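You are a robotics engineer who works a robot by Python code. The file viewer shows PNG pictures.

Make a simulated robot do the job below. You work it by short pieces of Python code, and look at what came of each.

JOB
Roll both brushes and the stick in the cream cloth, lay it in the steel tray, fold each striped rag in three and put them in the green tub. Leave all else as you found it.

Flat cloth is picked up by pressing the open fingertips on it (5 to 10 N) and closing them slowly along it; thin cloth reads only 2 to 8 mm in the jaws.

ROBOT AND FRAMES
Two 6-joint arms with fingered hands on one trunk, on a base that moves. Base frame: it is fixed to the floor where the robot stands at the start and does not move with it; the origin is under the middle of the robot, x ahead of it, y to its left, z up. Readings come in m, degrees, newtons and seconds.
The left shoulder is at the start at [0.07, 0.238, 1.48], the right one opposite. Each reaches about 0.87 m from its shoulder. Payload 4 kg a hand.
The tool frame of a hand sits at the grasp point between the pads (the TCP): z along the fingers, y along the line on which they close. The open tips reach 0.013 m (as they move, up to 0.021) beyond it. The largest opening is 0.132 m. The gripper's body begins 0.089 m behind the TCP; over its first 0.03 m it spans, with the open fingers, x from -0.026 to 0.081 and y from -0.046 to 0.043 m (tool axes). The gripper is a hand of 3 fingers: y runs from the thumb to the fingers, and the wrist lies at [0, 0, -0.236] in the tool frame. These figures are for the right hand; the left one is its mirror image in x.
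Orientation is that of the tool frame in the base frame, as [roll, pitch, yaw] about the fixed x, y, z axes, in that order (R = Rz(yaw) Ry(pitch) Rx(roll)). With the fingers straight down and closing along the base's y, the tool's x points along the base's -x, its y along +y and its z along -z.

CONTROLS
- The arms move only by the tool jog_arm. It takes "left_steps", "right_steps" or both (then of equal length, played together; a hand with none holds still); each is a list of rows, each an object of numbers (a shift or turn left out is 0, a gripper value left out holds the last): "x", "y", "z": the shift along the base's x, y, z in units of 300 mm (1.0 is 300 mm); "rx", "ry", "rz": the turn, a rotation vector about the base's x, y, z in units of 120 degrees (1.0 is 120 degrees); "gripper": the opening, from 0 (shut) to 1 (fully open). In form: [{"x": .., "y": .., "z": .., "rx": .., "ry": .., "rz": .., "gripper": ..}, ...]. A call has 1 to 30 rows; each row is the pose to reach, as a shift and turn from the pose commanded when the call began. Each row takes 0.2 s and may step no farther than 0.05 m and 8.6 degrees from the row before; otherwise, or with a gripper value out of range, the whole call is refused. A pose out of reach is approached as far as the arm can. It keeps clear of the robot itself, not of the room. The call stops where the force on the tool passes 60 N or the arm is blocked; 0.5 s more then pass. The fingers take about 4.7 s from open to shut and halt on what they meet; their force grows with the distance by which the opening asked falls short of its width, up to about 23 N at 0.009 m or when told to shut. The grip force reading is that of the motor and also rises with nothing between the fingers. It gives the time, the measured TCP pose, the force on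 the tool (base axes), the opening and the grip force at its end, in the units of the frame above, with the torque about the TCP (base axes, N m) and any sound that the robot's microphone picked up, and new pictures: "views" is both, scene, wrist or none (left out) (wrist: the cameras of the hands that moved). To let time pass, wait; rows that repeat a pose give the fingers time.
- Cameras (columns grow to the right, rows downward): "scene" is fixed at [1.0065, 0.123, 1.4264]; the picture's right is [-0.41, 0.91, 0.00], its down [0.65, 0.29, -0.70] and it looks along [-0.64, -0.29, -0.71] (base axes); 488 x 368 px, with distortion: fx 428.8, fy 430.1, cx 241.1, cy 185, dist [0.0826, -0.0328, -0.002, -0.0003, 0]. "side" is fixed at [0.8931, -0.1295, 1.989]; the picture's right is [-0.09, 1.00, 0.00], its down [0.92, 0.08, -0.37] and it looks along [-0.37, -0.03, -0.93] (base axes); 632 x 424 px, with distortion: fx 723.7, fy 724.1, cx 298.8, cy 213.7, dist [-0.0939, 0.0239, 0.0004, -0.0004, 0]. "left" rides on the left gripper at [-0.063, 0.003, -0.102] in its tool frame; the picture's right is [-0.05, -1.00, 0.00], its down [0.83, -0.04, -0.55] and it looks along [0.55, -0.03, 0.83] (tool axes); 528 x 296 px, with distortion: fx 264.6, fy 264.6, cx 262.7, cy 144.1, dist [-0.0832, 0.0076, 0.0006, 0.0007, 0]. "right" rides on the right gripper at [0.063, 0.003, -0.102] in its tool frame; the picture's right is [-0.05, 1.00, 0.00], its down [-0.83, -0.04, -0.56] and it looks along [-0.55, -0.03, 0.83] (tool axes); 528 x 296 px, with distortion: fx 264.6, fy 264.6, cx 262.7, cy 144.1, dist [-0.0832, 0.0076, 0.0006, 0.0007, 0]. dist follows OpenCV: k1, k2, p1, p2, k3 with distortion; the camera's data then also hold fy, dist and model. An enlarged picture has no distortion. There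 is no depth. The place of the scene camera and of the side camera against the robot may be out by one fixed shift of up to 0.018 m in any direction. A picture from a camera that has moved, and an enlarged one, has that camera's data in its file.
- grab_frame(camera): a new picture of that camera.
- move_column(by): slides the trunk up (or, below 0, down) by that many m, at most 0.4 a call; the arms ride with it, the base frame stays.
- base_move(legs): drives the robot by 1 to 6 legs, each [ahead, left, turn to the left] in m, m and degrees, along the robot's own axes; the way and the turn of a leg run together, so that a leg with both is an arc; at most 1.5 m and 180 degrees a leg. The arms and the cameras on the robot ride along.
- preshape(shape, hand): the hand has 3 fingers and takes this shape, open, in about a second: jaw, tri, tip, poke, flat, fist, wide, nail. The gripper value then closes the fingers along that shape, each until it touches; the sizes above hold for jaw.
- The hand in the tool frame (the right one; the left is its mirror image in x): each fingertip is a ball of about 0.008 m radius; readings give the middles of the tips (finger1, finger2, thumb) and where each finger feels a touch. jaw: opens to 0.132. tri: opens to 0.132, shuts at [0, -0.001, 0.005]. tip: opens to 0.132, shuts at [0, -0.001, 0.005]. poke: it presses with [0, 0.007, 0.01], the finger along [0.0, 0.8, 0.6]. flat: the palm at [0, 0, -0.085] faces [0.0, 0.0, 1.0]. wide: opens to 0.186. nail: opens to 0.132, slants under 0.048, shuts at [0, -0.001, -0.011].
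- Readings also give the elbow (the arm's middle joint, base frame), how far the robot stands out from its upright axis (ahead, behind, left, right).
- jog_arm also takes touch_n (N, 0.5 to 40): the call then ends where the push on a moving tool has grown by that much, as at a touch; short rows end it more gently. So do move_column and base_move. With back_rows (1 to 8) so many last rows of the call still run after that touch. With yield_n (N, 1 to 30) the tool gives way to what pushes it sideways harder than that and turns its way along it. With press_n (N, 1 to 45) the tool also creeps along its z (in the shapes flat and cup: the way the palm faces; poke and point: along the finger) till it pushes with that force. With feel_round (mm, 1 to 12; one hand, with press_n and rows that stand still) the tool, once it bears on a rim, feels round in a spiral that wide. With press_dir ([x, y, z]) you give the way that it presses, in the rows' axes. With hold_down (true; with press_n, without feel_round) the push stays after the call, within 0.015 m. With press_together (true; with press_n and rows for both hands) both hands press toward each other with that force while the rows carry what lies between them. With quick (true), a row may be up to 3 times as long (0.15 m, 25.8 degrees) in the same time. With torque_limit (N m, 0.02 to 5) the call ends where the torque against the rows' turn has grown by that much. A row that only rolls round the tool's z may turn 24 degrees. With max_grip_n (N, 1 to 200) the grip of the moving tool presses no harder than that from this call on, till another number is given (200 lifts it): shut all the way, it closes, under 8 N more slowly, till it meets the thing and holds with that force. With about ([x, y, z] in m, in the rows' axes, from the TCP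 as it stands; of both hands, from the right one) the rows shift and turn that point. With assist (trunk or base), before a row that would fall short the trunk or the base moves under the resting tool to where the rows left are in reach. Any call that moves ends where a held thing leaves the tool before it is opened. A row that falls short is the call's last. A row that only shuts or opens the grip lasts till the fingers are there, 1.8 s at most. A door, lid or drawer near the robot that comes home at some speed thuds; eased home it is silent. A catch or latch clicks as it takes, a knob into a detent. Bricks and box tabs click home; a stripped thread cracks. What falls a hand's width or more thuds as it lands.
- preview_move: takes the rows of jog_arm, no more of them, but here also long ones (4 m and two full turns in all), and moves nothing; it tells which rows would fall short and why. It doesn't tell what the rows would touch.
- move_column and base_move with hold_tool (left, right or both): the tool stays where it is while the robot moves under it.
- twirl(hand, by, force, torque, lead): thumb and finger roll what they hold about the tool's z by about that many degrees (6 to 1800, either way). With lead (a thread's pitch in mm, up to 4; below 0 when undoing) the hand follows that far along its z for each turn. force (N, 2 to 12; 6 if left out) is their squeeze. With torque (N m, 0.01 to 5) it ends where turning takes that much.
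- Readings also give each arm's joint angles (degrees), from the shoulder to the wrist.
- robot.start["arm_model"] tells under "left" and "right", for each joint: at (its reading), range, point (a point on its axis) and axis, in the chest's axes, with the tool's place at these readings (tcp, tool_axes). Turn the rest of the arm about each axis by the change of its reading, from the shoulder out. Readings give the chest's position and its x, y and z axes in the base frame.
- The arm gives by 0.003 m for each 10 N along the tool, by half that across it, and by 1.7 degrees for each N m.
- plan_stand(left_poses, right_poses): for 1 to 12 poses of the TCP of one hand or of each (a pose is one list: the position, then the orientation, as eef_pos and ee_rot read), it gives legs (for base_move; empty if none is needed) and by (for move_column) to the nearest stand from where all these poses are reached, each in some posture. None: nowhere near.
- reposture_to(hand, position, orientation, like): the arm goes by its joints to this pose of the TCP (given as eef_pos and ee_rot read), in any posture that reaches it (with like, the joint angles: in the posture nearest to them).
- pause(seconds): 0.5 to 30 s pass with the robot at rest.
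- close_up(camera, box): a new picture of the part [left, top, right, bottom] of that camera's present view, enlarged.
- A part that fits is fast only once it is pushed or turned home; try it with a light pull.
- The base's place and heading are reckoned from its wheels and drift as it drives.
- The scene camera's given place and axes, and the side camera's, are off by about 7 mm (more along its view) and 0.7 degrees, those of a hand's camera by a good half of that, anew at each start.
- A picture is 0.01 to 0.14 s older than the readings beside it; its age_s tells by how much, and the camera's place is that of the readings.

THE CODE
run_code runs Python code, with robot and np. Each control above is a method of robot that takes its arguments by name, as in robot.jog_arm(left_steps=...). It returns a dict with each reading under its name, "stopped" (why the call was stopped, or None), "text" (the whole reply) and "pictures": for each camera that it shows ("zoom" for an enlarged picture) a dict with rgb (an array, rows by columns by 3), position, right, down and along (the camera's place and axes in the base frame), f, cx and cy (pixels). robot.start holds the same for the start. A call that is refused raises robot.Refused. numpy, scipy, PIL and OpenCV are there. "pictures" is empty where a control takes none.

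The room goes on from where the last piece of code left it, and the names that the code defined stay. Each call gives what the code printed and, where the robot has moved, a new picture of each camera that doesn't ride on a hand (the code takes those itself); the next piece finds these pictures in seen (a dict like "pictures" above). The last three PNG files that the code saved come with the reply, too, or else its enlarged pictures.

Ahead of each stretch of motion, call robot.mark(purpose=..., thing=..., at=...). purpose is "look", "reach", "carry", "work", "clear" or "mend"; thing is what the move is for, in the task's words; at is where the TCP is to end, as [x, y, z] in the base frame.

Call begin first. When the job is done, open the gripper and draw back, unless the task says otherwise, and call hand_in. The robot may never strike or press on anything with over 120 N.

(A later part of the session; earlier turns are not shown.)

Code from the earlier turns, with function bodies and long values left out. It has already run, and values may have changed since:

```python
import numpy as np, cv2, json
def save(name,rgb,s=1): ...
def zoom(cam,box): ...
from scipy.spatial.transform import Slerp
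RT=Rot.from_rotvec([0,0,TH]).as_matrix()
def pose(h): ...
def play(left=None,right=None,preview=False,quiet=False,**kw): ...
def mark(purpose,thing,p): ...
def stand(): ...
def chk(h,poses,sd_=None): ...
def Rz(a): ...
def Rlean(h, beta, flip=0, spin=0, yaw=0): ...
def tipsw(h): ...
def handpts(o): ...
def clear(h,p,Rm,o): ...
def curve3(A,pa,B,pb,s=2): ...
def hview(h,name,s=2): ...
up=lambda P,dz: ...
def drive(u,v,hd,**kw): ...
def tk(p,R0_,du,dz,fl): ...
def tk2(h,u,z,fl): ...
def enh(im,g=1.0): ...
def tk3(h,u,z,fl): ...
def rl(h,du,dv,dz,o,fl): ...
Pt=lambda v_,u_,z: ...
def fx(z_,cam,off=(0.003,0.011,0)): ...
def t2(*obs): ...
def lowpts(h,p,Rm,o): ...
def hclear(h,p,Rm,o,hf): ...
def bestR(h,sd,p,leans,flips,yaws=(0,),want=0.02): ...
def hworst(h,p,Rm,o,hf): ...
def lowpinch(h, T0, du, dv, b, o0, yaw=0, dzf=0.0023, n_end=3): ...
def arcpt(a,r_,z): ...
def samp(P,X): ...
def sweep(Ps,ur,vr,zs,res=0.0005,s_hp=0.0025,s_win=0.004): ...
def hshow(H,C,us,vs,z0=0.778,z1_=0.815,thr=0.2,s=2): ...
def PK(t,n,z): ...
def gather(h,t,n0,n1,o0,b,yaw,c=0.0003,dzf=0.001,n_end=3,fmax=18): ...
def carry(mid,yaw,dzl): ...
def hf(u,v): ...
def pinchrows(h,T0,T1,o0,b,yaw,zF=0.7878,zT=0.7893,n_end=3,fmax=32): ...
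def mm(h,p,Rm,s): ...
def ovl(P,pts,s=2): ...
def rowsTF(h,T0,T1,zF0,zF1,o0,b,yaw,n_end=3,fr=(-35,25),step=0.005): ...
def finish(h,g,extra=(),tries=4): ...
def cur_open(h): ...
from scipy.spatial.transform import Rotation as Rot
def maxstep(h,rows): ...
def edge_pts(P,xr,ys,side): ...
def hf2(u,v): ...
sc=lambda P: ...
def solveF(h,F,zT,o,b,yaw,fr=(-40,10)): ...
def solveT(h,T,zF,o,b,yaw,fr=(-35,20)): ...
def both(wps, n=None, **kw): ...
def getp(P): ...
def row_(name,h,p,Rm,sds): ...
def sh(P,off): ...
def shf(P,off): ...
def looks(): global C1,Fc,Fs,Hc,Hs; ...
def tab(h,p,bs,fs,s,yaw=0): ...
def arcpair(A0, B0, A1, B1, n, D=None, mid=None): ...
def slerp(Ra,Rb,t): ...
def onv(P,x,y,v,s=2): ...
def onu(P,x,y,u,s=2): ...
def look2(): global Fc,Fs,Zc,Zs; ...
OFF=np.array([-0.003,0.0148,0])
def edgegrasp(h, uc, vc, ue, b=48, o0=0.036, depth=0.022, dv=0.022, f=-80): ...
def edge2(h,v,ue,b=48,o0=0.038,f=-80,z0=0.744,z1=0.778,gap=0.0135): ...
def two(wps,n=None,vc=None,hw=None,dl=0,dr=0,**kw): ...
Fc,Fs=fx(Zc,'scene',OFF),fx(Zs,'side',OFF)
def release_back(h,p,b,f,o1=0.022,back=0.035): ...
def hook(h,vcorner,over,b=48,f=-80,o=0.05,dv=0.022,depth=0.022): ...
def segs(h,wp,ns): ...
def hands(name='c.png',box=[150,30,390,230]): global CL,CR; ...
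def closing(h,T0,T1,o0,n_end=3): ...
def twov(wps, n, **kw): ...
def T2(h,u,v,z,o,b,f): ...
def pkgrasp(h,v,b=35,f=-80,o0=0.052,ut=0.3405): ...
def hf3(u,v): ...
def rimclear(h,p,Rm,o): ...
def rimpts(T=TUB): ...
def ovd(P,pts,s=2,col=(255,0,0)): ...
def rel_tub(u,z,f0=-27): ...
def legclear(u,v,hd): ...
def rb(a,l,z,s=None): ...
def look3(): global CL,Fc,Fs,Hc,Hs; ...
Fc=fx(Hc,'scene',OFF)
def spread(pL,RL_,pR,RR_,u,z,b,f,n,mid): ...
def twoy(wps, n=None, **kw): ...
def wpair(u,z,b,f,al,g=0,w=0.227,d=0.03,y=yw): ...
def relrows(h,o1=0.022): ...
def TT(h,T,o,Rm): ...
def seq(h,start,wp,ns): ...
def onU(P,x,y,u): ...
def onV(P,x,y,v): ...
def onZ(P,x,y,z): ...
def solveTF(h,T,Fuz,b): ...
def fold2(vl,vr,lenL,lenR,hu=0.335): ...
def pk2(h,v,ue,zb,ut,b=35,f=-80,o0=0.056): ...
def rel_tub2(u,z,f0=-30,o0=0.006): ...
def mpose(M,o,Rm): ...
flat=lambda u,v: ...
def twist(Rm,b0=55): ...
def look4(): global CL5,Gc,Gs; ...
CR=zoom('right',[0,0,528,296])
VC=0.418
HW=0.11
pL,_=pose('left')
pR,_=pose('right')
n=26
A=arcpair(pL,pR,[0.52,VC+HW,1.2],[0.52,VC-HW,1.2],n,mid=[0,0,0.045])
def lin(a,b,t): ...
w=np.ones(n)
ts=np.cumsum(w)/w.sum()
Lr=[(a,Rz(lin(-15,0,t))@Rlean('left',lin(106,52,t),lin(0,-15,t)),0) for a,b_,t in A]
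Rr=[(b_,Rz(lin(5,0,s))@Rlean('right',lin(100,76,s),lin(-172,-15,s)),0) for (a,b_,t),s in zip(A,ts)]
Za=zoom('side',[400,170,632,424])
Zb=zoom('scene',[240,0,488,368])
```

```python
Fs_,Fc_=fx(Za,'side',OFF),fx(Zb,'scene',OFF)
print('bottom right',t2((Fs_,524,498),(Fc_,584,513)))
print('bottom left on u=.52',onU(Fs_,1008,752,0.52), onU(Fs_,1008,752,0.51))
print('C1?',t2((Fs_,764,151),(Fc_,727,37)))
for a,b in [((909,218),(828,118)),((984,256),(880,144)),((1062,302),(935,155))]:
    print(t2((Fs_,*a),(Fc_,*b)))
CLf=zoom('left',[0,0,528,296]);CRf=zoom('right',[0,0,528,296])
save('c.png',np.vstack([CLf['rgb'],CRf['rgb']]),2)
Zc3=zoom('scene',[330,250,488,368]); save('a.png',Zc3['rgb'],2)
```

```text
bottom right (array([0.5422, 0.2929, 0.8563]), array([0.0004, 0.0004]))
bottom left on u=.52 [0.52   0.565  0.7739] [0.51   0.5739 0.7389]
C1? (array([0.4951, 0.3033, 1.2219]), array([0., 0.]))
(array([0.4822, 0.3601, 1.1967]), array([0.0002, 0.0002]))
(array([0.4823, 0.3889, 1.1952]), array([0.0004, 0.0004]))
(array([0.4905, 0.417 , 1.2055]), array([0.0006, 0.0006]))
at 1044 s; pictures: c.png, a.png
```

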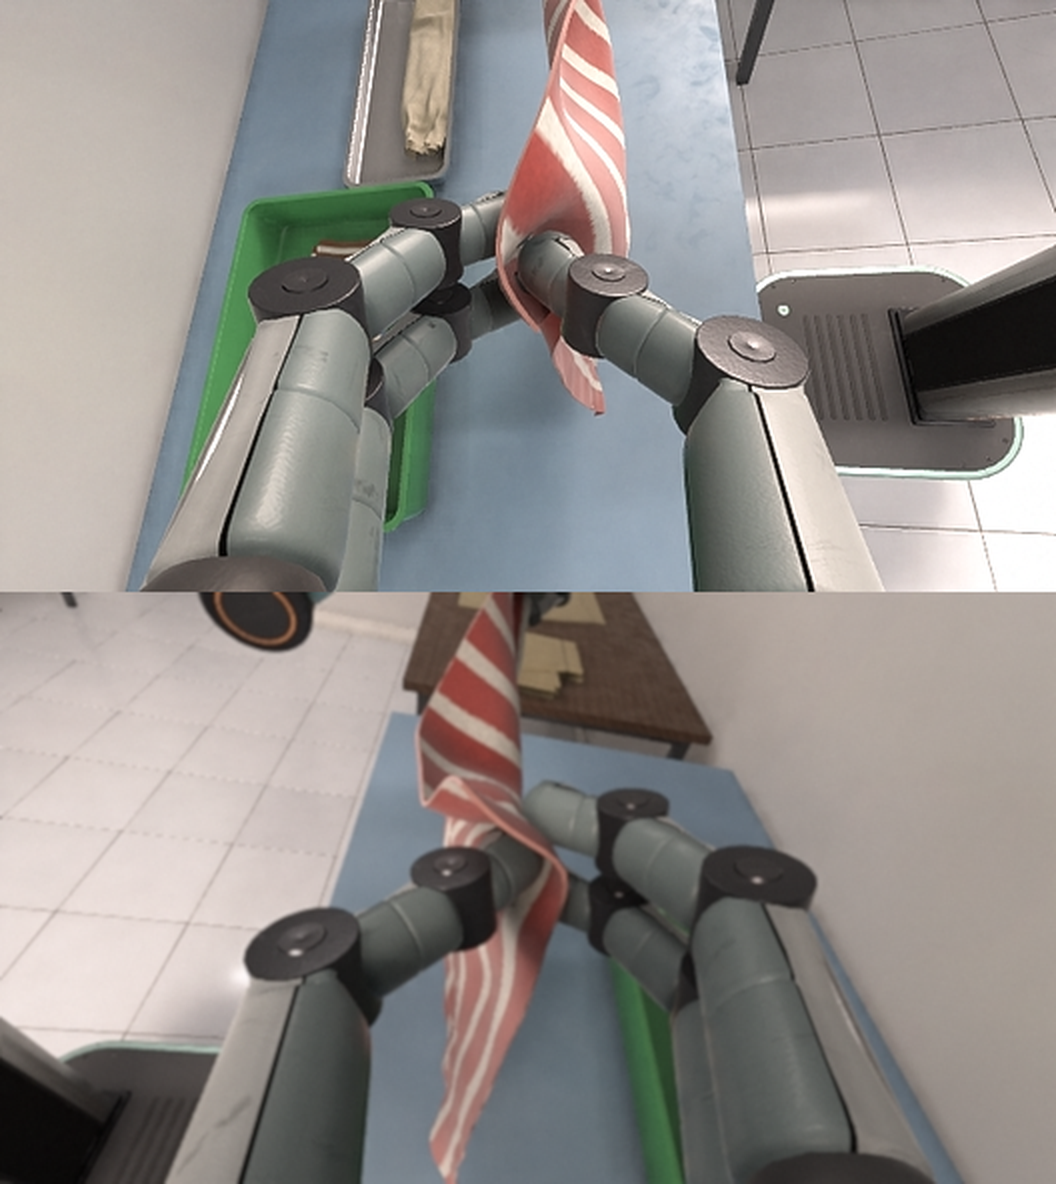

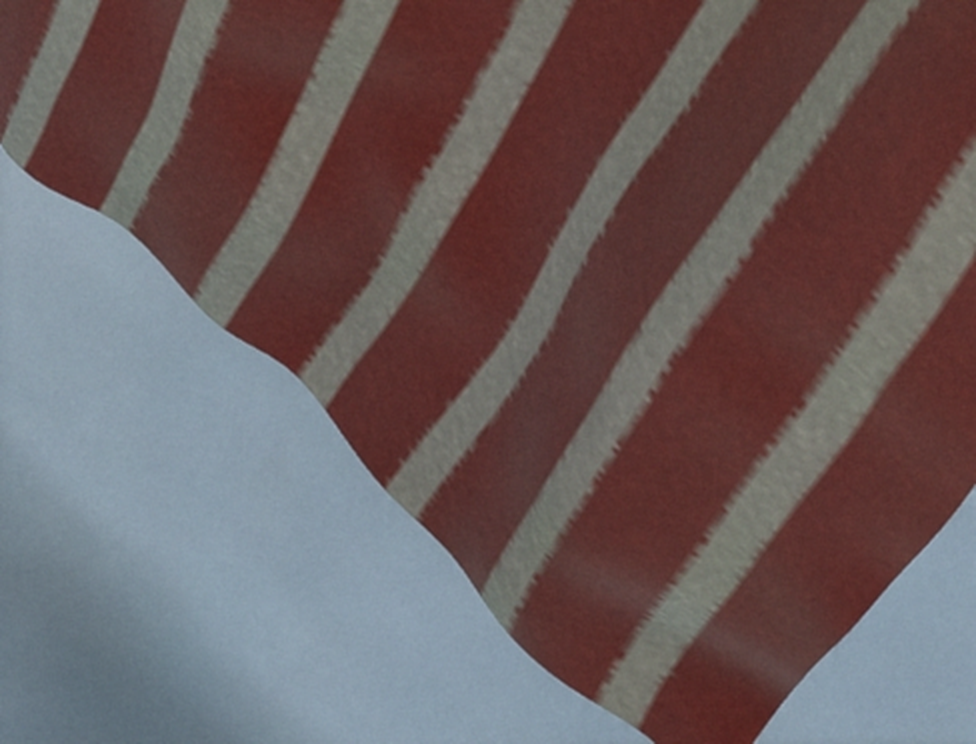

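```python
Gc3=fx(Zc3,'scene',OFF)
print('BL',t2((Fs_,1008,752),(CLf,603,413)))
for a,b in [((974,716),(618,716)),((922,687),(497,615)),((868,639),(403,503)),((818,597),(314,390)),((766,577),(210,314)),((710,545),(118,219)),((654,530),(12,157))]:
    print(t2((Fs_,*a),(Gc3,*b)))
# top edge seen from the left and right hand cameras / side
print(curve3(Fs_,[(1062,302),(1133,348),(1220,398),(1260,422)],CLf,[(575,0),(562,40),(547,70),(530,120),(512,180),(498,240)]).round(4))
print(curve3(Fs_,[(825,187),(909,218),(984,256),(1062,302),(1133,348),(1220,398)],CRf,[(445,184),(428,213),(418,136),(440,95),(465,45),(492,0)]).round(4))
```

```text
BL (array([0.5296, 0.5458, 0.8261]), array([0.008, 0.008]))
(array([0.5324, 0.5266, 0.8454]), array([0., 0.]))
(array([0.5331, 0.4984, 0.8483]), array([0.0011, 0.0011]))
(array([0.5212, 0.469 , 0.8394]), array([0.0008, 0.0008]))
(array([0.5144, 0.4397, 0.8418]), array([0.0007, 0.0007]))
(array([0.5191, 0.4128, 0.8466]), array([0.0009, 0.0009]))
(array([0.5178, 0.383 , 0.8501]), array([0.0002, 0.0002]))
(array([0.5249, 0.3558, 0.8528]), array([0.0002, 0.0002]))
[[0.4973 0.4233 1.1949 0.0119]
 [0.5011 0.4455 1.2089 0.0051]
 [0.5053 0.4722 1.2228 0.    ]
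 [0.5083 0.4857 1.2257 0.    ]]
[[0.4904 0.3285 1.2071 0.    ]
 [0.4852 0.3595 1.2031 0.    ]
 [0.495  0.3849 1.2216 0.    ]
 [0.501  0.4129 1.2273 0.0003]
 [0.5011 0.4415 1.2188 0.0004]
 [0.5005 0.4756 1.2092 0.0014]]
at 1044 s; pictures: none, as the robot has not moved
```

```python
def twox(wl,wr,n,hw,start=(None,None),**kw):
    L=[(np.array([u,VC+hw,z]),Rlean('left',b,f,0,y),0) for u,z,b,f,y in wl]
    R=[(np.array([u,VC-hw,z]),Rlean('right',b,f,0,y),0) for u,z,b,f,y in wr]
    return L,R
def pathsync(L,R,n,start=(None,None)):
    # common timing for both hands, corner-rounded
    out=[]; S=[pose('left') if start[0] is None else start[0],pose('right') if start[1] is None else start[1]]
    P=[np.array([S[k][0]]+[w[0] for w in X]) for k,X in enumerate((L,R))]; Q=[[S[k][1]]+[w[1] for w in X] for k,X in enumerate((L,R))]
    c=[0]
    for i in range(1,len(P[0])):
        c.append(c[-1]+max(max(np.linalg.norm(P[k][i]-P[k][i-1])/0.035,np.degrees(Rot.from_matrix(Q[k][i]@Q[k][i-1].T).magnitude())/7.5) for k in(0,1)))
    c=np.array(c); w=np.ones(n); w[0]=w[-1]=0.5; s=np.minimum(np.cumsum(w)/w.sum()*c[-1],c[-1])
    for k in(0,1):
        sl=Slerp(c,Rot.from_matrix(np.array(Q[k]))); P_=np.stack([np.interp(s,c,P[k][:,j]) for j in range(3)],1)
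        Z=np.vstack([S[k][0],P_]); P_[:-1]=0.2*Z[:-2]+0.6*Z[1:-1]+0.2*Z[2:]
        out.append([(P_[i],sl(s[i]).as_matrix(),0) for i in range(n)])
    return out
HW=0.1155
wl=[(0.45,1.20,66,-10,-8),(0.37,1.195,77,-8,-20),(0.315,1.175,83,-6,-26),(0.30,1.11,80,-6,-22),(0.297,1.03,73,-8,-14),(0.297,0.95,63,-10,-4),(0.30,0.89,55,-10,0)]
wr=[(0.45,1.193,84,-6,-8),(0.37,1.187,88,0,-20),(0.315,1.167,90,4,-26),(0.30,1.102,90,5,-22),(0.297,1.022,88,5,-14),(0.297,0.942,85,5,-4),(0.30,0.882,82,5,0)]
L1,R1=pathsync(*twox(wl,wr,22,HW),22)
print(chk('left',L1),chk('right',R1),maxstep('left',L1),maxstep('right',R1))
print([round(np.linalg.norm(a[0]-b[0]),3) for a,b in zip(L1,R1)])
wl2=[(0.318,0.857,52,-10,0),(0.35,0.838,48,-10,0),(0.43,0.832,45,-12,0),(0.54,0.835,42,-15,0),(0.63,0.86,40,-18,0)]
wr2=[(0.312,0.853,80,5,0),(0.342,0.838,79,3,0),(0.422,0.832,78,0,0),(0.532,0.835,78,-3,0),(0.622,0.86,78,-6,0)]
L2,R2=pathsync(*twox(wl2,wr2,20,HW),20,start=(L1[-1][:2],R1[-1][:2]))
print(chk('left',L2),chk('right',R2))
print([round(clear('left',np.array(p)+[0.01,0,0],Rm,0.003)*1000) for p,Rm,g in L2])
print([round(clear('right',np.array(p)+[0.005,0,0],Rm,0.003)*1000) for p,Rm,g in R2])
print(handpts(0.003).round(3))
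```

```text
(0.023, 'ring', 13) (0.037, 'ring', 10) (0.0244, 5.23) (0.0244, 4.37)
[np.float64(0.222), np.float64(0.225), np.float64(0.228), np.float64(0.23), np.float64(0.231), np.float64(0.231), np.float64(0.231), np.float64(0.231), np.float64(0.231), np.float64(0.231), np.float64(0.231), np.float64(0.231), np.float64(0.231), np.float64(0.231), np.float64(0.231), np.float64(0.231), np.float64(0.231), np.float64(0.231), np.float64(0.231), np.float64(0.231), np.float64(0.231), np.float64(0.231)]
(0.042, 'ring', 0) (-0.052, 'far', 19)
[86, 70, 54, 43, 38, 36, 35, 34, 33, 34, 34, 35, 36, 37, 39, 44, 49, 55, 59, 62]
[74, 61, 49, 40, 35, 33, 32, 31, 30, 30, 31, 32, 32, 33, 36, 41, 46, 51, 56, 59]
[[ 0.    -0.01   0.004  0.011]
 [ 0.    -0.013 -0.001  0.011]
 [ 0.    -0.015 -0.006  0.011]
 [ 0.    -0.017 -0.011  0.012]
 [ 0.    -0.02  -0.016  0.012]
 [ 0.    -0.02  -0.016  0.012]
 [ 0.    -0.024 -0.022  0.012]
 [ 0.    -0.029 -0.029  0.013]
 [ 0.    -0.034 -0.035  0.013]
 [ 0.    -0.039 -0.042  0.014]
 [ 0.    -0.039 -0.042  0.014]
 [ 0.    -0.037 -0.054  0.014]
 [ 0.    -0.035 -0.067  0.014]
 [ 0.    -0.034 -0.079  0.014]
 [ 0.    -0.032 -0.092  0.014]
 [-0.012  0.01   0.005  0.01 ]
 [-0.012  0.013  0.     0.01 ]
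 [-0.012  0.017 -0.004  0.01 ]
 [-0.012  0.021 -0.009  0.011]
 [-0.012  0.025 -0.014  0.011]
 [-0.012  0.025 -0.014  0.011]
 [-0.012  0.028 -0.021  0.011]
 [-0.012  0.031 -0.028  0.012]
 [-0.012  0.034 -0.035  0.012]
 [-0.012  0.038 -0.043  0.012]
 [-0.012  0.038 -0.043  0.012]
 [-0.012  0.036 -0.055  0.012]
 [-0.012  0.035 -0.067  0.012]
 [-0.012  0.033 -0.08   0.013]
 [-0.012  0.032 -0.092  0.013]
 [ 0.012  0.01   0.005  0.01 ]
 [ 0.012  0.013  0.     0.01 ]
 [ 0.012  0.017 -0.004  0.01 ]
 [ 0.012  0.021 -0.009  0.011]
 [ 0.012  0.025 -0.014  0.011]
 [ 0.012  0.025 -0.014  0.011]
 [ 0.012  0.028 -0.021  0.011]
 [ 0.012  0.031 -0.028  0.012]
 [ 0.012  0.034 -0.035  0.012]
 [ 0.012  0.038 -0.043  0.012]
 [ 0.012  0.038 -0.043  0.012]
 [ 0.012  0.036 -0.055  0.012]
 [ 0.012  0.035 -0.067  0.012]
 [ 0.012  0.033 -0.08   0.013]
 [ 0.012  0.032 -0.092  0.013]
 [ 0.     0.    -0.115  0.045]
 [ 0.     0.    -0.16   0.042]
 [ 0.     0.    -0.2    0.05 ]
 [ 0.     0.    -0.236  0.06 ]]
at 1044 s; pictures: none, as the robot has not moved
```

```python
s=stand()
for p in ([0.622,VC-HW,0.86],[0.56,VC-HW,0.90],[0.483,VC-HW,0.825]):
  for y in(0,10,18):
    print(p,'yaw',y)
    for b in(55,62,70,78): print('  ',b,' '.join(mm('right',p,Rlean('right',b,f,0,y),s) for f in(0,-10,-20,-35,-50)))
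```

```text
[0.622, 0.3025, 0.86] yaw 0
   55   -0f   18f   33f   48f   51f
   62  -16f   -1f   11f   22f   25f
   70  -35f  -25f  -17f   -9f   -7f
   78  -56f  -50f  -45f  -40f  -39f
[0.622, 0.3025, 0.86] yaw 10
   55   28f   46f   60f   74f   76f
   62   14f   28f   39f   50f   52f
   70   -5f    5f   13f   21f   22f
   78  -25f  -19f  -15f  -10f  -10f
[0.622, 0.3025, 0.86] yaw 18
   55   50f   67f   80f   92f   88a
   62   37f   50f   61f   71f   71f
   70   19f   29f   36f   43f   43f
   78   -1f    4f    9f   13f   13f
[0.56, 0.3025, 0.9] yaw 0
   55   73f   91f  106f  120f  123f
   62   57f   72f   83f   94f   97f
   70   38f   48f   56f   63f   65f
   78   16f   22f   27f   31f   32f
[0.56, 0.3025, 0.9] yaw 10
   55  101f  119f  127a  124a  117a
   62   87f  101f  112f  122f  123f
   70   68f   78f   85f   92f   93f
   78   47f   52f   57f   61f   61f
[0.56, 0.3025, 0.9] yaw 18
   55  123f  122a  117a  106a   94a
   62  109f  123f  132a  124a  116a
   70   91f  101f  108f  114f  114f
   78   70f   76f   80f   83f   83f
[0.483, 0.3025, 0.825] yaw 0
   55   86f  101f  111f  118f  114f
   62   66f   78f   87f   92f   89f
   70   42f   51f   56f   60f   58f
   78   17f   22f   25f   28f   26f
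[0.483, 0.3025, 0.825] yaw 10
   55  109f  124f  125a  119a  111a
   62   91f  102f  110f  114f  110f
   70   67f   75f   81f   84f   80f
   78   42f   47f   50f   52f   50f
[0.483, 0.3025, 0.825] yaw 18
   55  126a  120a  113a  101a   89a
   62  110f  120f  127a  118a  108a
   70   87f   94f   99f  101f   97f
   78   61f   65f   68f   69f   67f
at 1044 s; pictures: none, as the robot has not moved
```

```python
mark('work','red striped rag (lay it flat over the table edge)',L1[-1][0])
r=play(L1,R1)
Za=zoom('side',[400,170,632,424]); Zb=zoom('scene',[280,100,488,368]); hands()
save('a.png',Za['rgb'],2); save('b.png',Zb['rgb'],2)
```

```text
left uvz [0.2996 0.5333 0.8897] z [ 0.1  -0.82 -0.57] y [ 0.98 -0.01  0.18] open 0.0015 gf 16.2 F [1.2 1.  3.3] q [-31.6, 23.9, 0.0, 119.5, 75.5, -72.8, -5.4]
right uvz [0.2999 0.3027 0.8828] z [-0.02  0.99 -0.14] y [ 1.    0.01 -0.09] open 0.0025 gf 16.4 F [-1.8 -3.5  1. ] q [-21.6, 18.3, 0.0, 92.6, 100.5, -87.3, -13.8]
t 1049.6 stopped None chest [0.028 0.411 1.34 ] base [0.1867, 0.3675, -23.3]
  | left joints allow a turn about the tool's z of: [160.0, -170.0]
  | right joints allow a turn about the tool's z of: [180.0, -150.0]
at 1050 s; pictures: scene, side, c.png, a.png, b.png
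```

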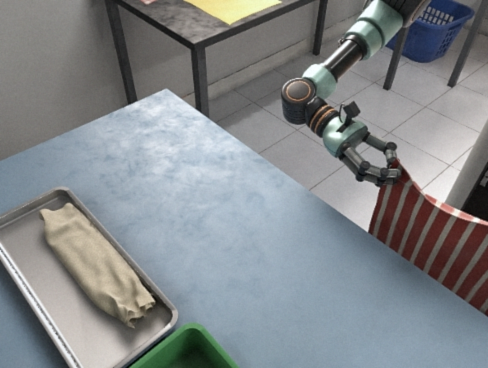

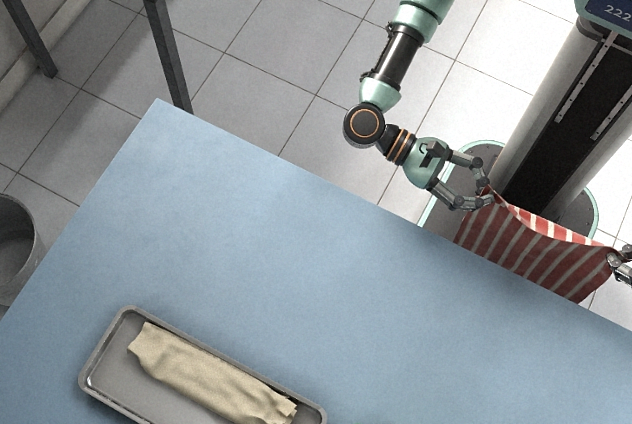

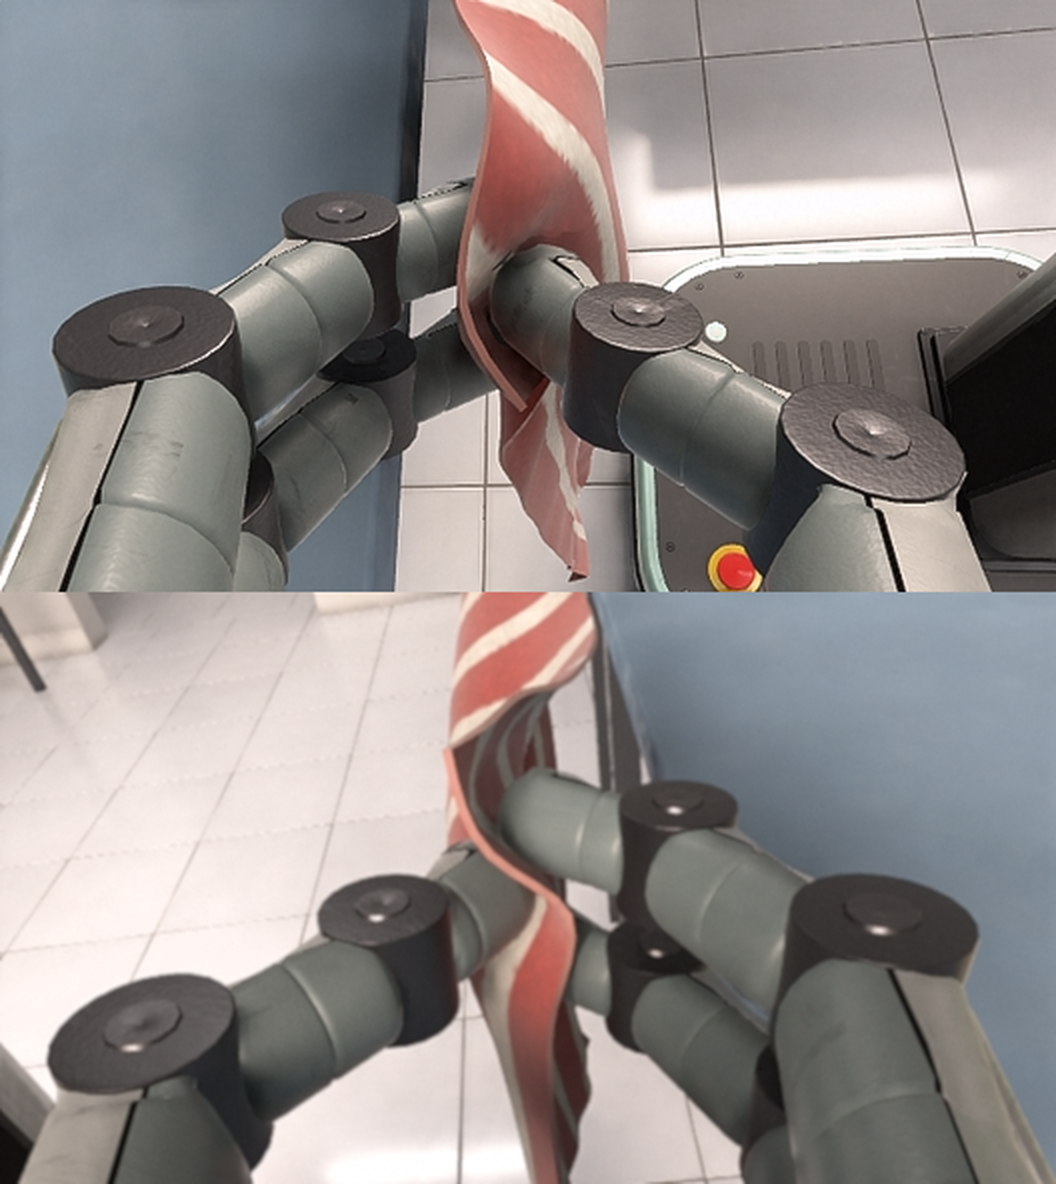

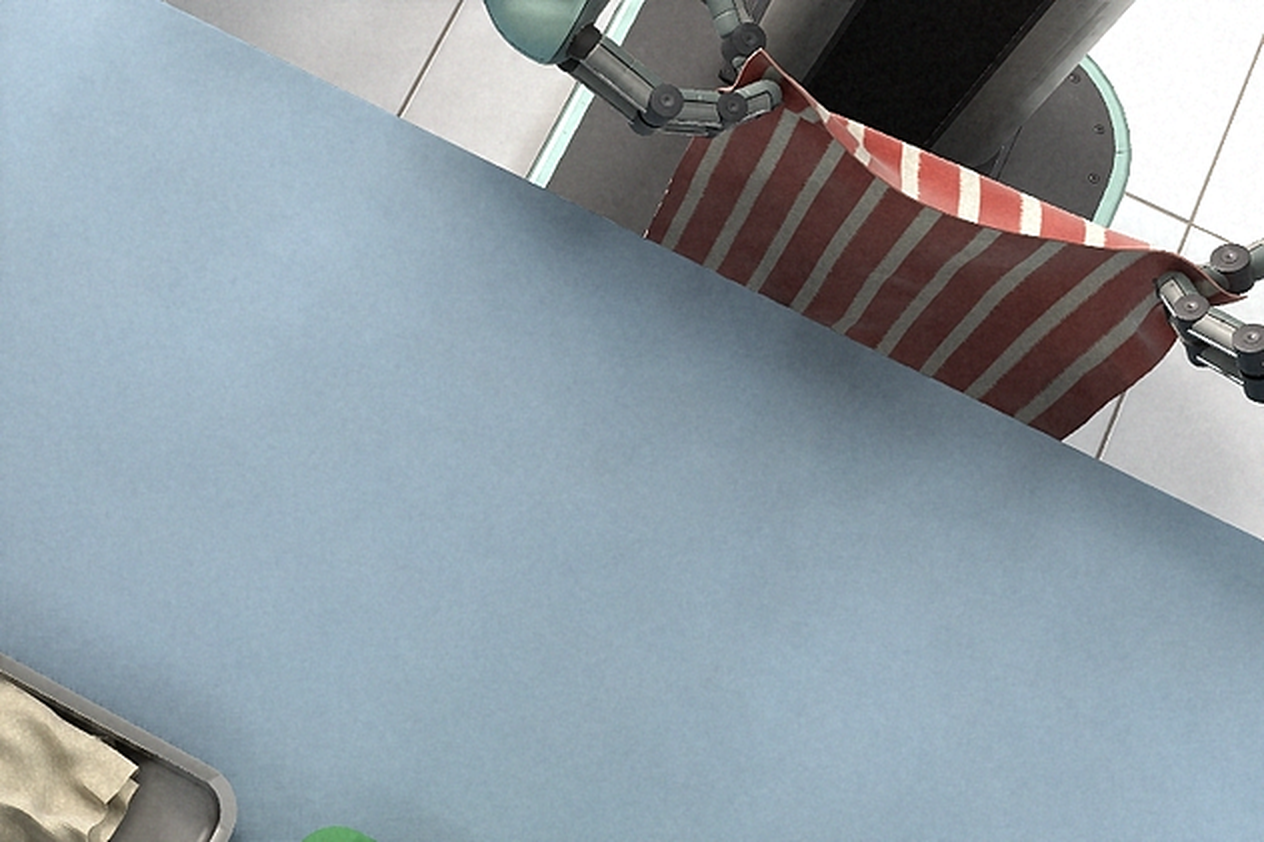

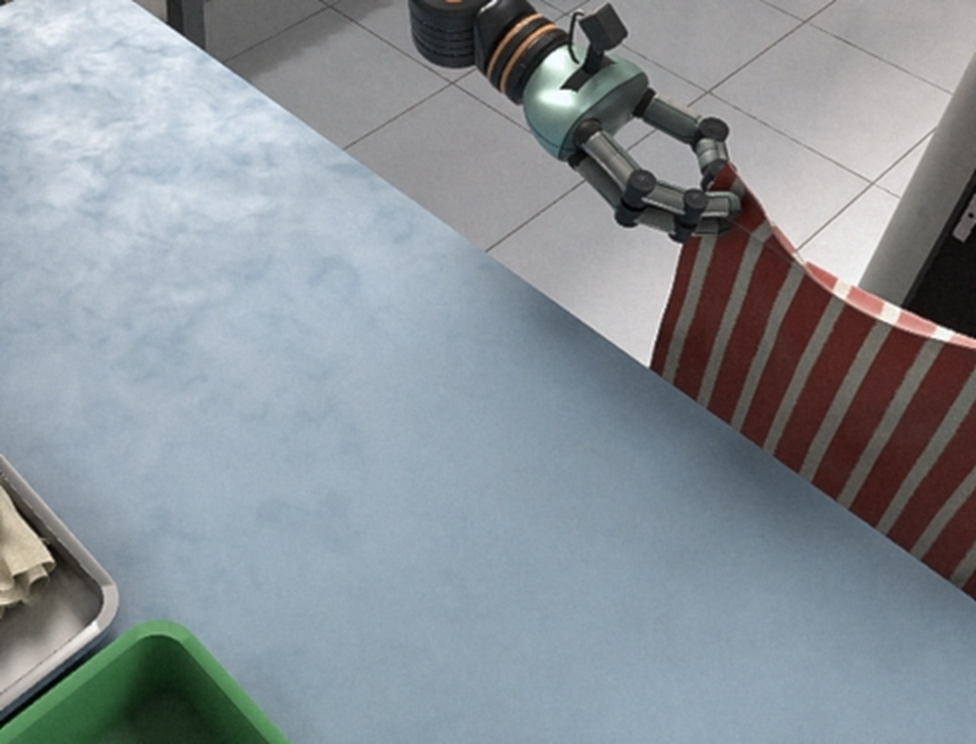

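```python
wl2=[(0.318,0.857,52,-10,0),(0.35,0.838,48,-10,0),(0.43,0.831,45,-12,0),(0.54,0.834,42,-15,0),(0.624,0.86,40,-18,0)]
wr2=[(0.312,0.853,80,2,0),(0.342,0.838,79,0,0),(0.422,0.831,78,-3,2),(0.532,0.834,76,-6,7),(0.617,0.86,72,-10,12)]
L2,R2=pathsync(*twox(wl2,wr2,20,HW),20)
print(chk('left',L2),chk('right',R2))
print(min(clear('left',np.array(p)+[0.01,0,0],Rm,0.003) for p,Rm,g in L2),min(clear('right',np.array(p)+[0.005,0,0],Rm,0.003) for p,Rm,g in R2))
mark('work','red striped rag (draw it flat onto the table)',L2[-1][0])
r=play(L2,R2); look2()
CLf=zoom('left',[0,0,528,296]);CRf=zoom('right',[0,0,528,296]); save('c.png',np.vstack([CLf['rgb'],CRf['rgb']]),2)
```

```text
(0.042, 'ring', 0) (0.007, 'far', 19)
0.03218408127663736 0.029691133754872596
left uvz [0.6245 0.5336 0.8602] z [ 0.24 -0.64 -0.73] y [0.95 0.01 0.31] open 0.0015 gf 15.7 F [1.1 0.8 2. ] q [23.1, 4.3, 0.0, 68.0, 45.6, -78.0, -12.4]
right uvz [0.6176 0.3019 0.8593] z [ 0.25  0.92 -0.3 ] y [ 0.96 -0.2   0.18] open 0.0025 gf 16.2 F [-1.9 -2.4  0.8] q [28.7, 9.0, 0.0, 39.0, 84.9, -76.4, -29.8]
t 1054.3 stopped None chest [0.031 0.411 1.34 ] base [0.1867, 0.3675, -23.3]
  | left joints allow a turn about the tool's z of: [160.0, -180.0]
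  | right joints allow a turn about the tool's z of: [200.0, -140.0]
at 1055 s; pictures: scene, side, a.png, b.png, c.png
```

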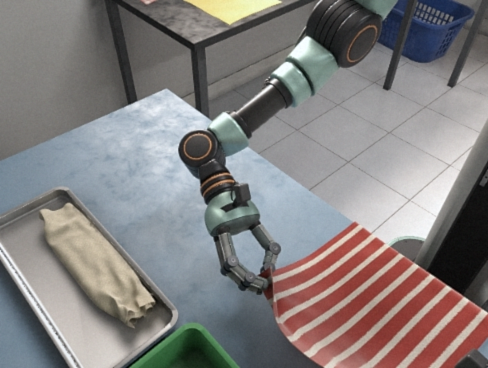

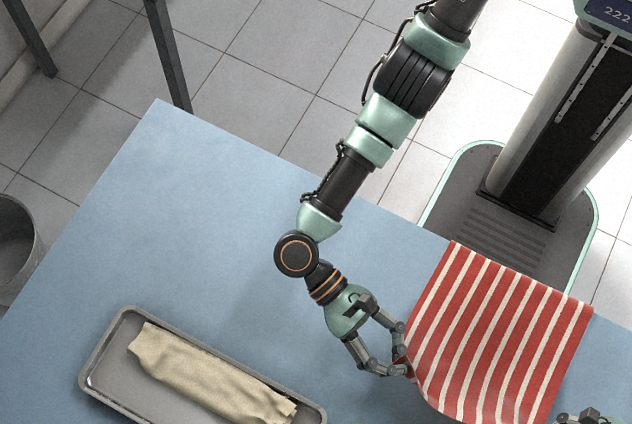

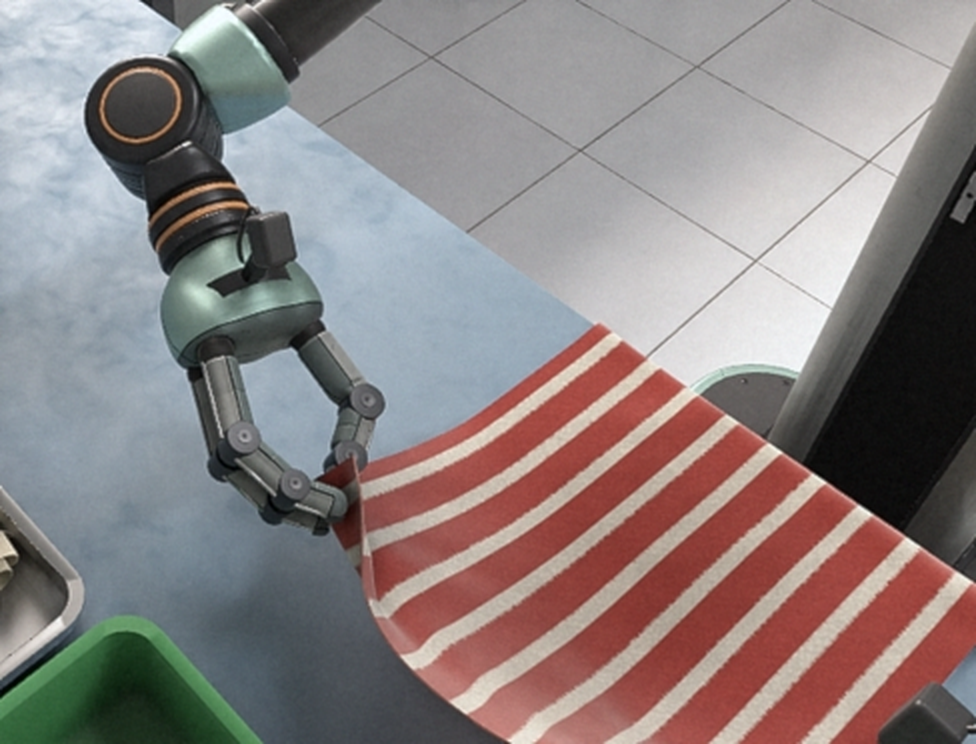

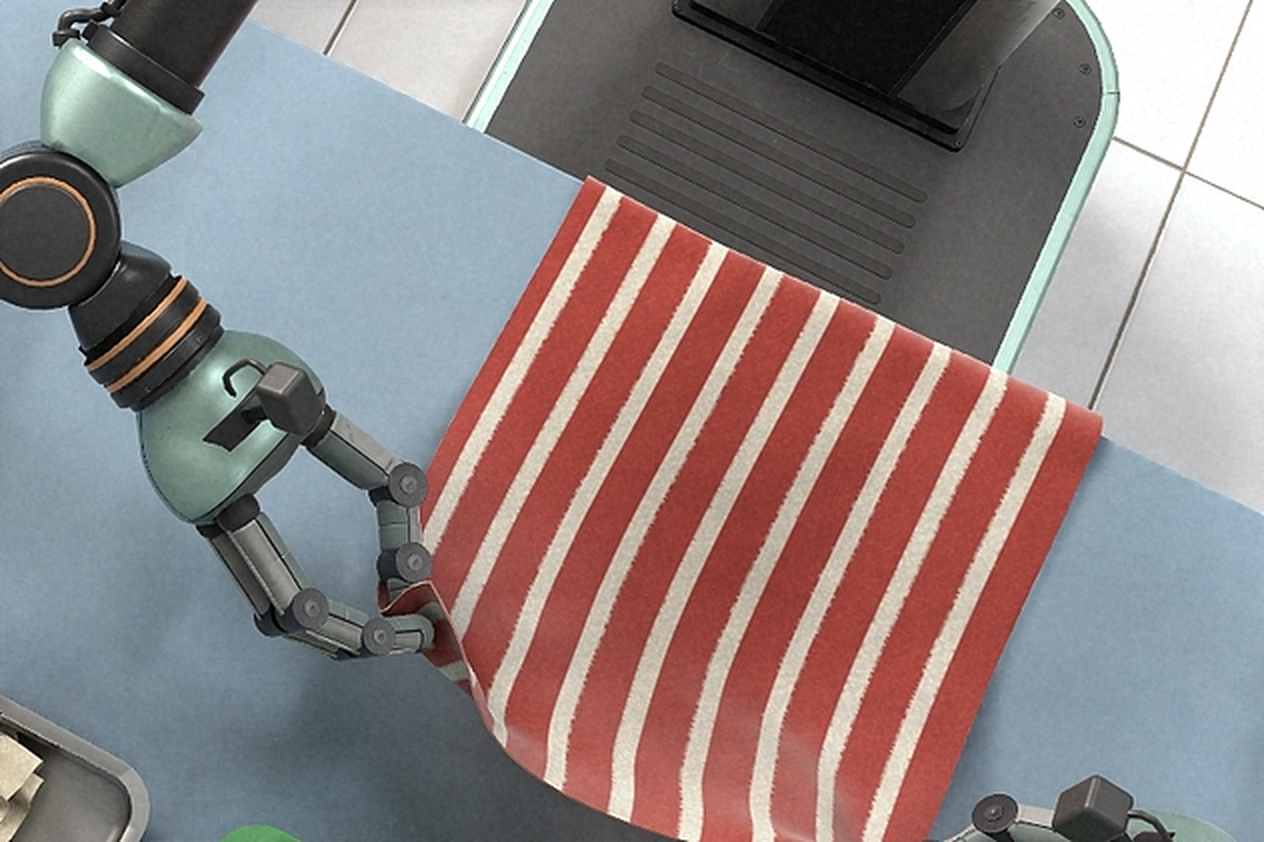

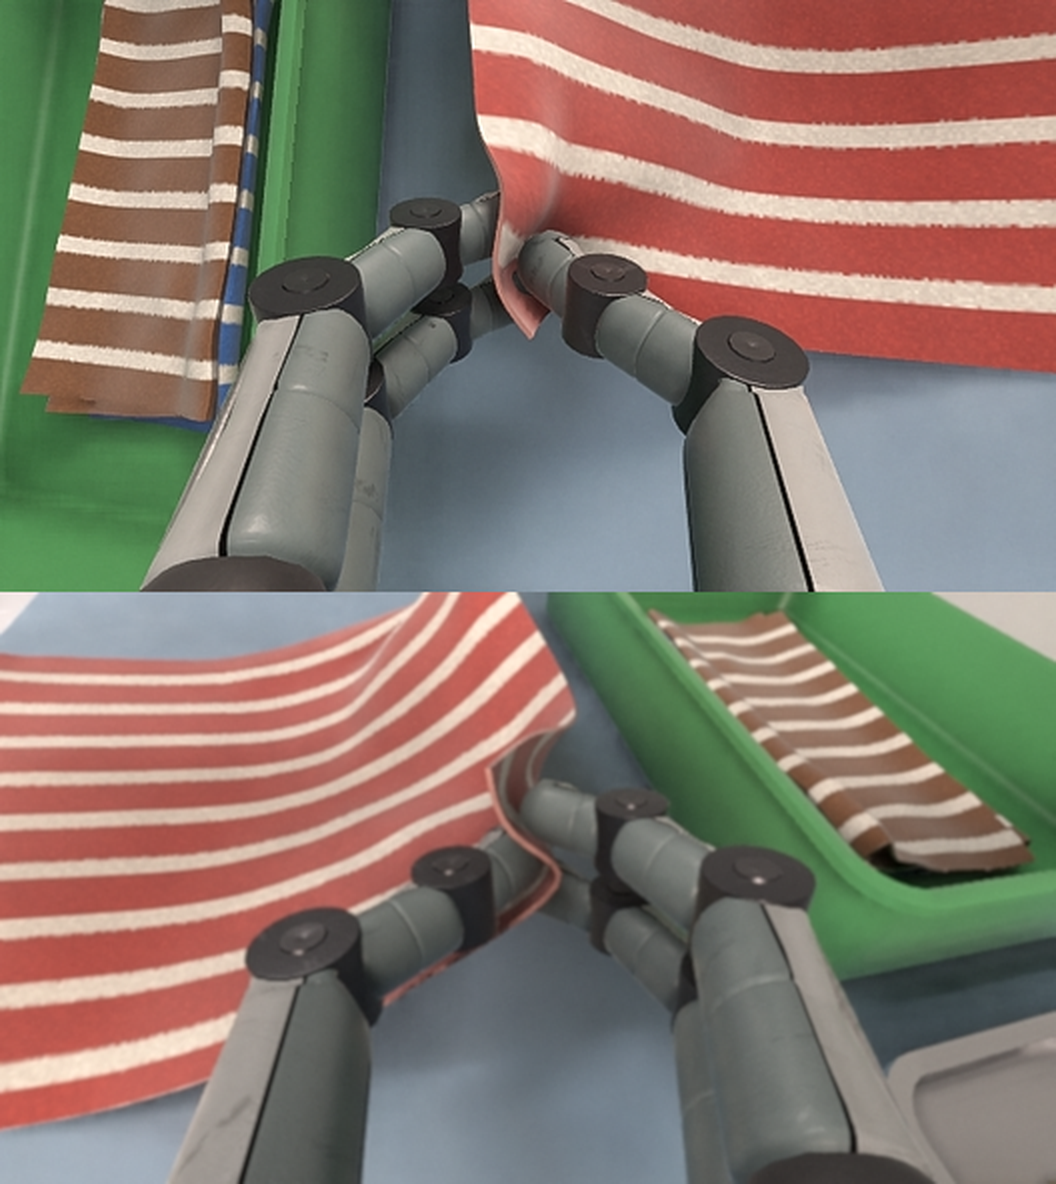

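```python
print('right at edge',onZ(Fs,586,182,0.783),onZ(Fs,589,176,0.780),t2((Fs,589,176),(Fc,600,322)))
print('left at edge',onZ(Fs,1102,434,0.783),onZ(Fs,1103,415,0.778))
for p in [(540,265),(490,360),(450,425)]: print('R',onZ(Fs,*p,0.783))
for p in [(1060,535),(1000,680),(960,770),(930,838)]: print('L',onZ(Fs,*p,0.783))
print('table edge',onZ(Fs,330,55,0.78),onZ(Fs,470,126,0.78),onZ(Fs,1180,472,0.78),onZ(Fs,1260,513,0.78))
cr=curve3(Fs,[(586,182),(540,265),(490,360),(450,425),(426,475)],Fc,[(596,324),(540,368),(480,412),(430,440),(368,463)]); print(cr.round(4))
print(tipsw('left').round(4),tipsw('right').round(4))
```

```text
right at edge [0.3582 0.2887 0.783 ] [0.3533 0.2888 0.78  ] (array([0.3536, 0.2883, 0.7793]), array([0.0007, 0.0007]))
left at edge [0.358  0.5599 0.783 ] [0.3466 0.5584 0.778 ]
R [0.409  0.2865 0.783 ]
R [0.465  0.2851 0.783 ]
R [0.5037 0.2817 0.783 ]
L [0.4142 0.5591 0.783 ]
L [0.4919 0.558  0.783 ]
L [0.5392 0.5562 0.783 ]
L [0.574 0.555 0.783]
table edge [0.3561 0.1453 0.78  ] [0.3573 0.2248 0.78  ] [0.3566 0.6    0.78  ] [0.3575 0.6402 0.78  ]
[[0.358  0.2882 0.7806 0.0009]
 [0.4081 0.2865 0.7805 0.0001]
 [0.4654 0.2851 0.7847 0.0002]
 [0.5058 0.2817 0.7905 0.0002]
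 [0.5382 0.2815 0.8069 0.0001]]
[[0.6303 0.5226 0.8672]
 [0.632  0.5397 0.8522]
 [0.6205 0.5331 0.8581]] [[0.6245 0.3085 0.8702]
 [0.6249 0.2992 0.848 ]
 [0.6137 0.3031 0.8581]]
at 1055 s; pictures: none, as the robot has not moved
```

```python
def zmin(h,Rm,o=0.003,c=0.007):
    return 0.9-(clear(h,[0.6,0.4,0.9],Rm,o)-c)
print('ref',clear('left',[0.46,0.5,0.8178],Rlean('left',45,-57),0.003),clear('left',[0.471,0.5,0.814],Rlean('left',45,-50),0.003))
for b in(35,45,55,62,70,76):
    print(b,[round(zmin('right',Rlean('right',b,f)),3) for f in(-20,-30,-40,-50,-57,-65)])
```

```text
ref 0.00788316700803089 0.00976910802735982
35 [0.804, 0.806, 0.807, 0.808, 0.814, 0.821]
45 [0.805, 0.805, 0.807, 0.811, 0.817, 0.823]
55 [0.805, 0.805, 0.807, 0.815, 0.82, 0.825]
62 [0.805, 0.805, 0.81, 0.818, 0.822, 0.827]
70 [0.805, 0.808, 0.814, 0.821, 0.825, 0.83]
76 [0.806, 0.811, 0.818, 0.824, 0.827, 0.831]
at 1055 s; pictures: none, as the robot has not moved
```

```python
wL=[(np.array([u,v,z]),Rlean('left',b,f,0,y),0) for u,v,z,b,f,y in [(0.615,0.534,0.886,40,-22,0),(0.573,0.535,0.893,40,-30,0),(0.523,0.5365,0.862,41,-40,0),(0.484,0.5378,0.815,42,-50,0),(0.473,0.538,0.8165,43,-57,0)]]
wR=[(np.array([u,v,z]),Rlean('right',b,f,0,y),0) for u,v,z,b,f,y in [(0.611,0.3025,0.881,72,-18,11),(0.573,0.3035,0.886,72,-29,7),(0.527,0.305,0.858,70,-40,3),(0.492,0.3063,0.8195,67,-49,0),(0.481,0.3065,0.8225,66,-55,0)]]
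ns=[3,3,4,4,2]
L3,R3=segs('left',wL,ns),segs('right',wR,ns)
print(chk('left',L3),chk('right',R3),maxstep('left',L3),maxstep('right',R3))
print([round(clear('left',p,Rm,0.003)*1000) for p,Rm,g in L3],[round(clear('right',p,Rm,0.003)*1000) for p,Rm,g in R3])
mark('work','red striped rag (first fold)',L3[-1][0])
r=play(L3,R3); look2()
CLf=zoom('left',[0,0,528,296]);CRf=zoom('right',[0,0,528,296]); save('c.png',np.vstack([CLf['rgb'],CRf['rgb']]),2)
```

```text
(0.076, 'far', 0) (0.015, 'far', 0) (0.0153, 3.54) (0.0135, 3.9)
[72, 80, 88, 90, 92, 94, 86, 78, 70, 62, 50, 38, 26, 12, 9, 7] [67, 74, 82, 85, 86, 85, 76, 68, 59, 51, 40, 29, 18, 7, 7, 7]
left uvz [0.4725 0.538  0.8167] z [ 0.61 -0.68 -0.4 ] y [ 0.55 -0.    0.84] open 0.0015 gf 15.6 F [2.1 0.  2.9] q [-17.0, 8.2, 0.0, 90.9, 80.5, -45.7, -65.8]
right uvz [0.4802 0.3067 0.8233] z [ 0.34  0.91 -0.23] y [ 0.58 -0.    0.82] open 0.0025 gf 16.4 F [-1.7 -2.5  0.3] q [-1.6, 10.5, 0.0, 69.2, 94.5, -69.9, -76.1]
t 1058.7 stopped None chest [0.028 0.411 1.34 ] base [0.1867, 0.3675, -23.3]
  | left joints allow a turn about the tool's z of: [100.0, -240.0]
  | right joints allow a turn about the tool's z of: [240.0, -90.0]
at 1059 s; pictures: scene, side, a.png, b.png, c.png
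```

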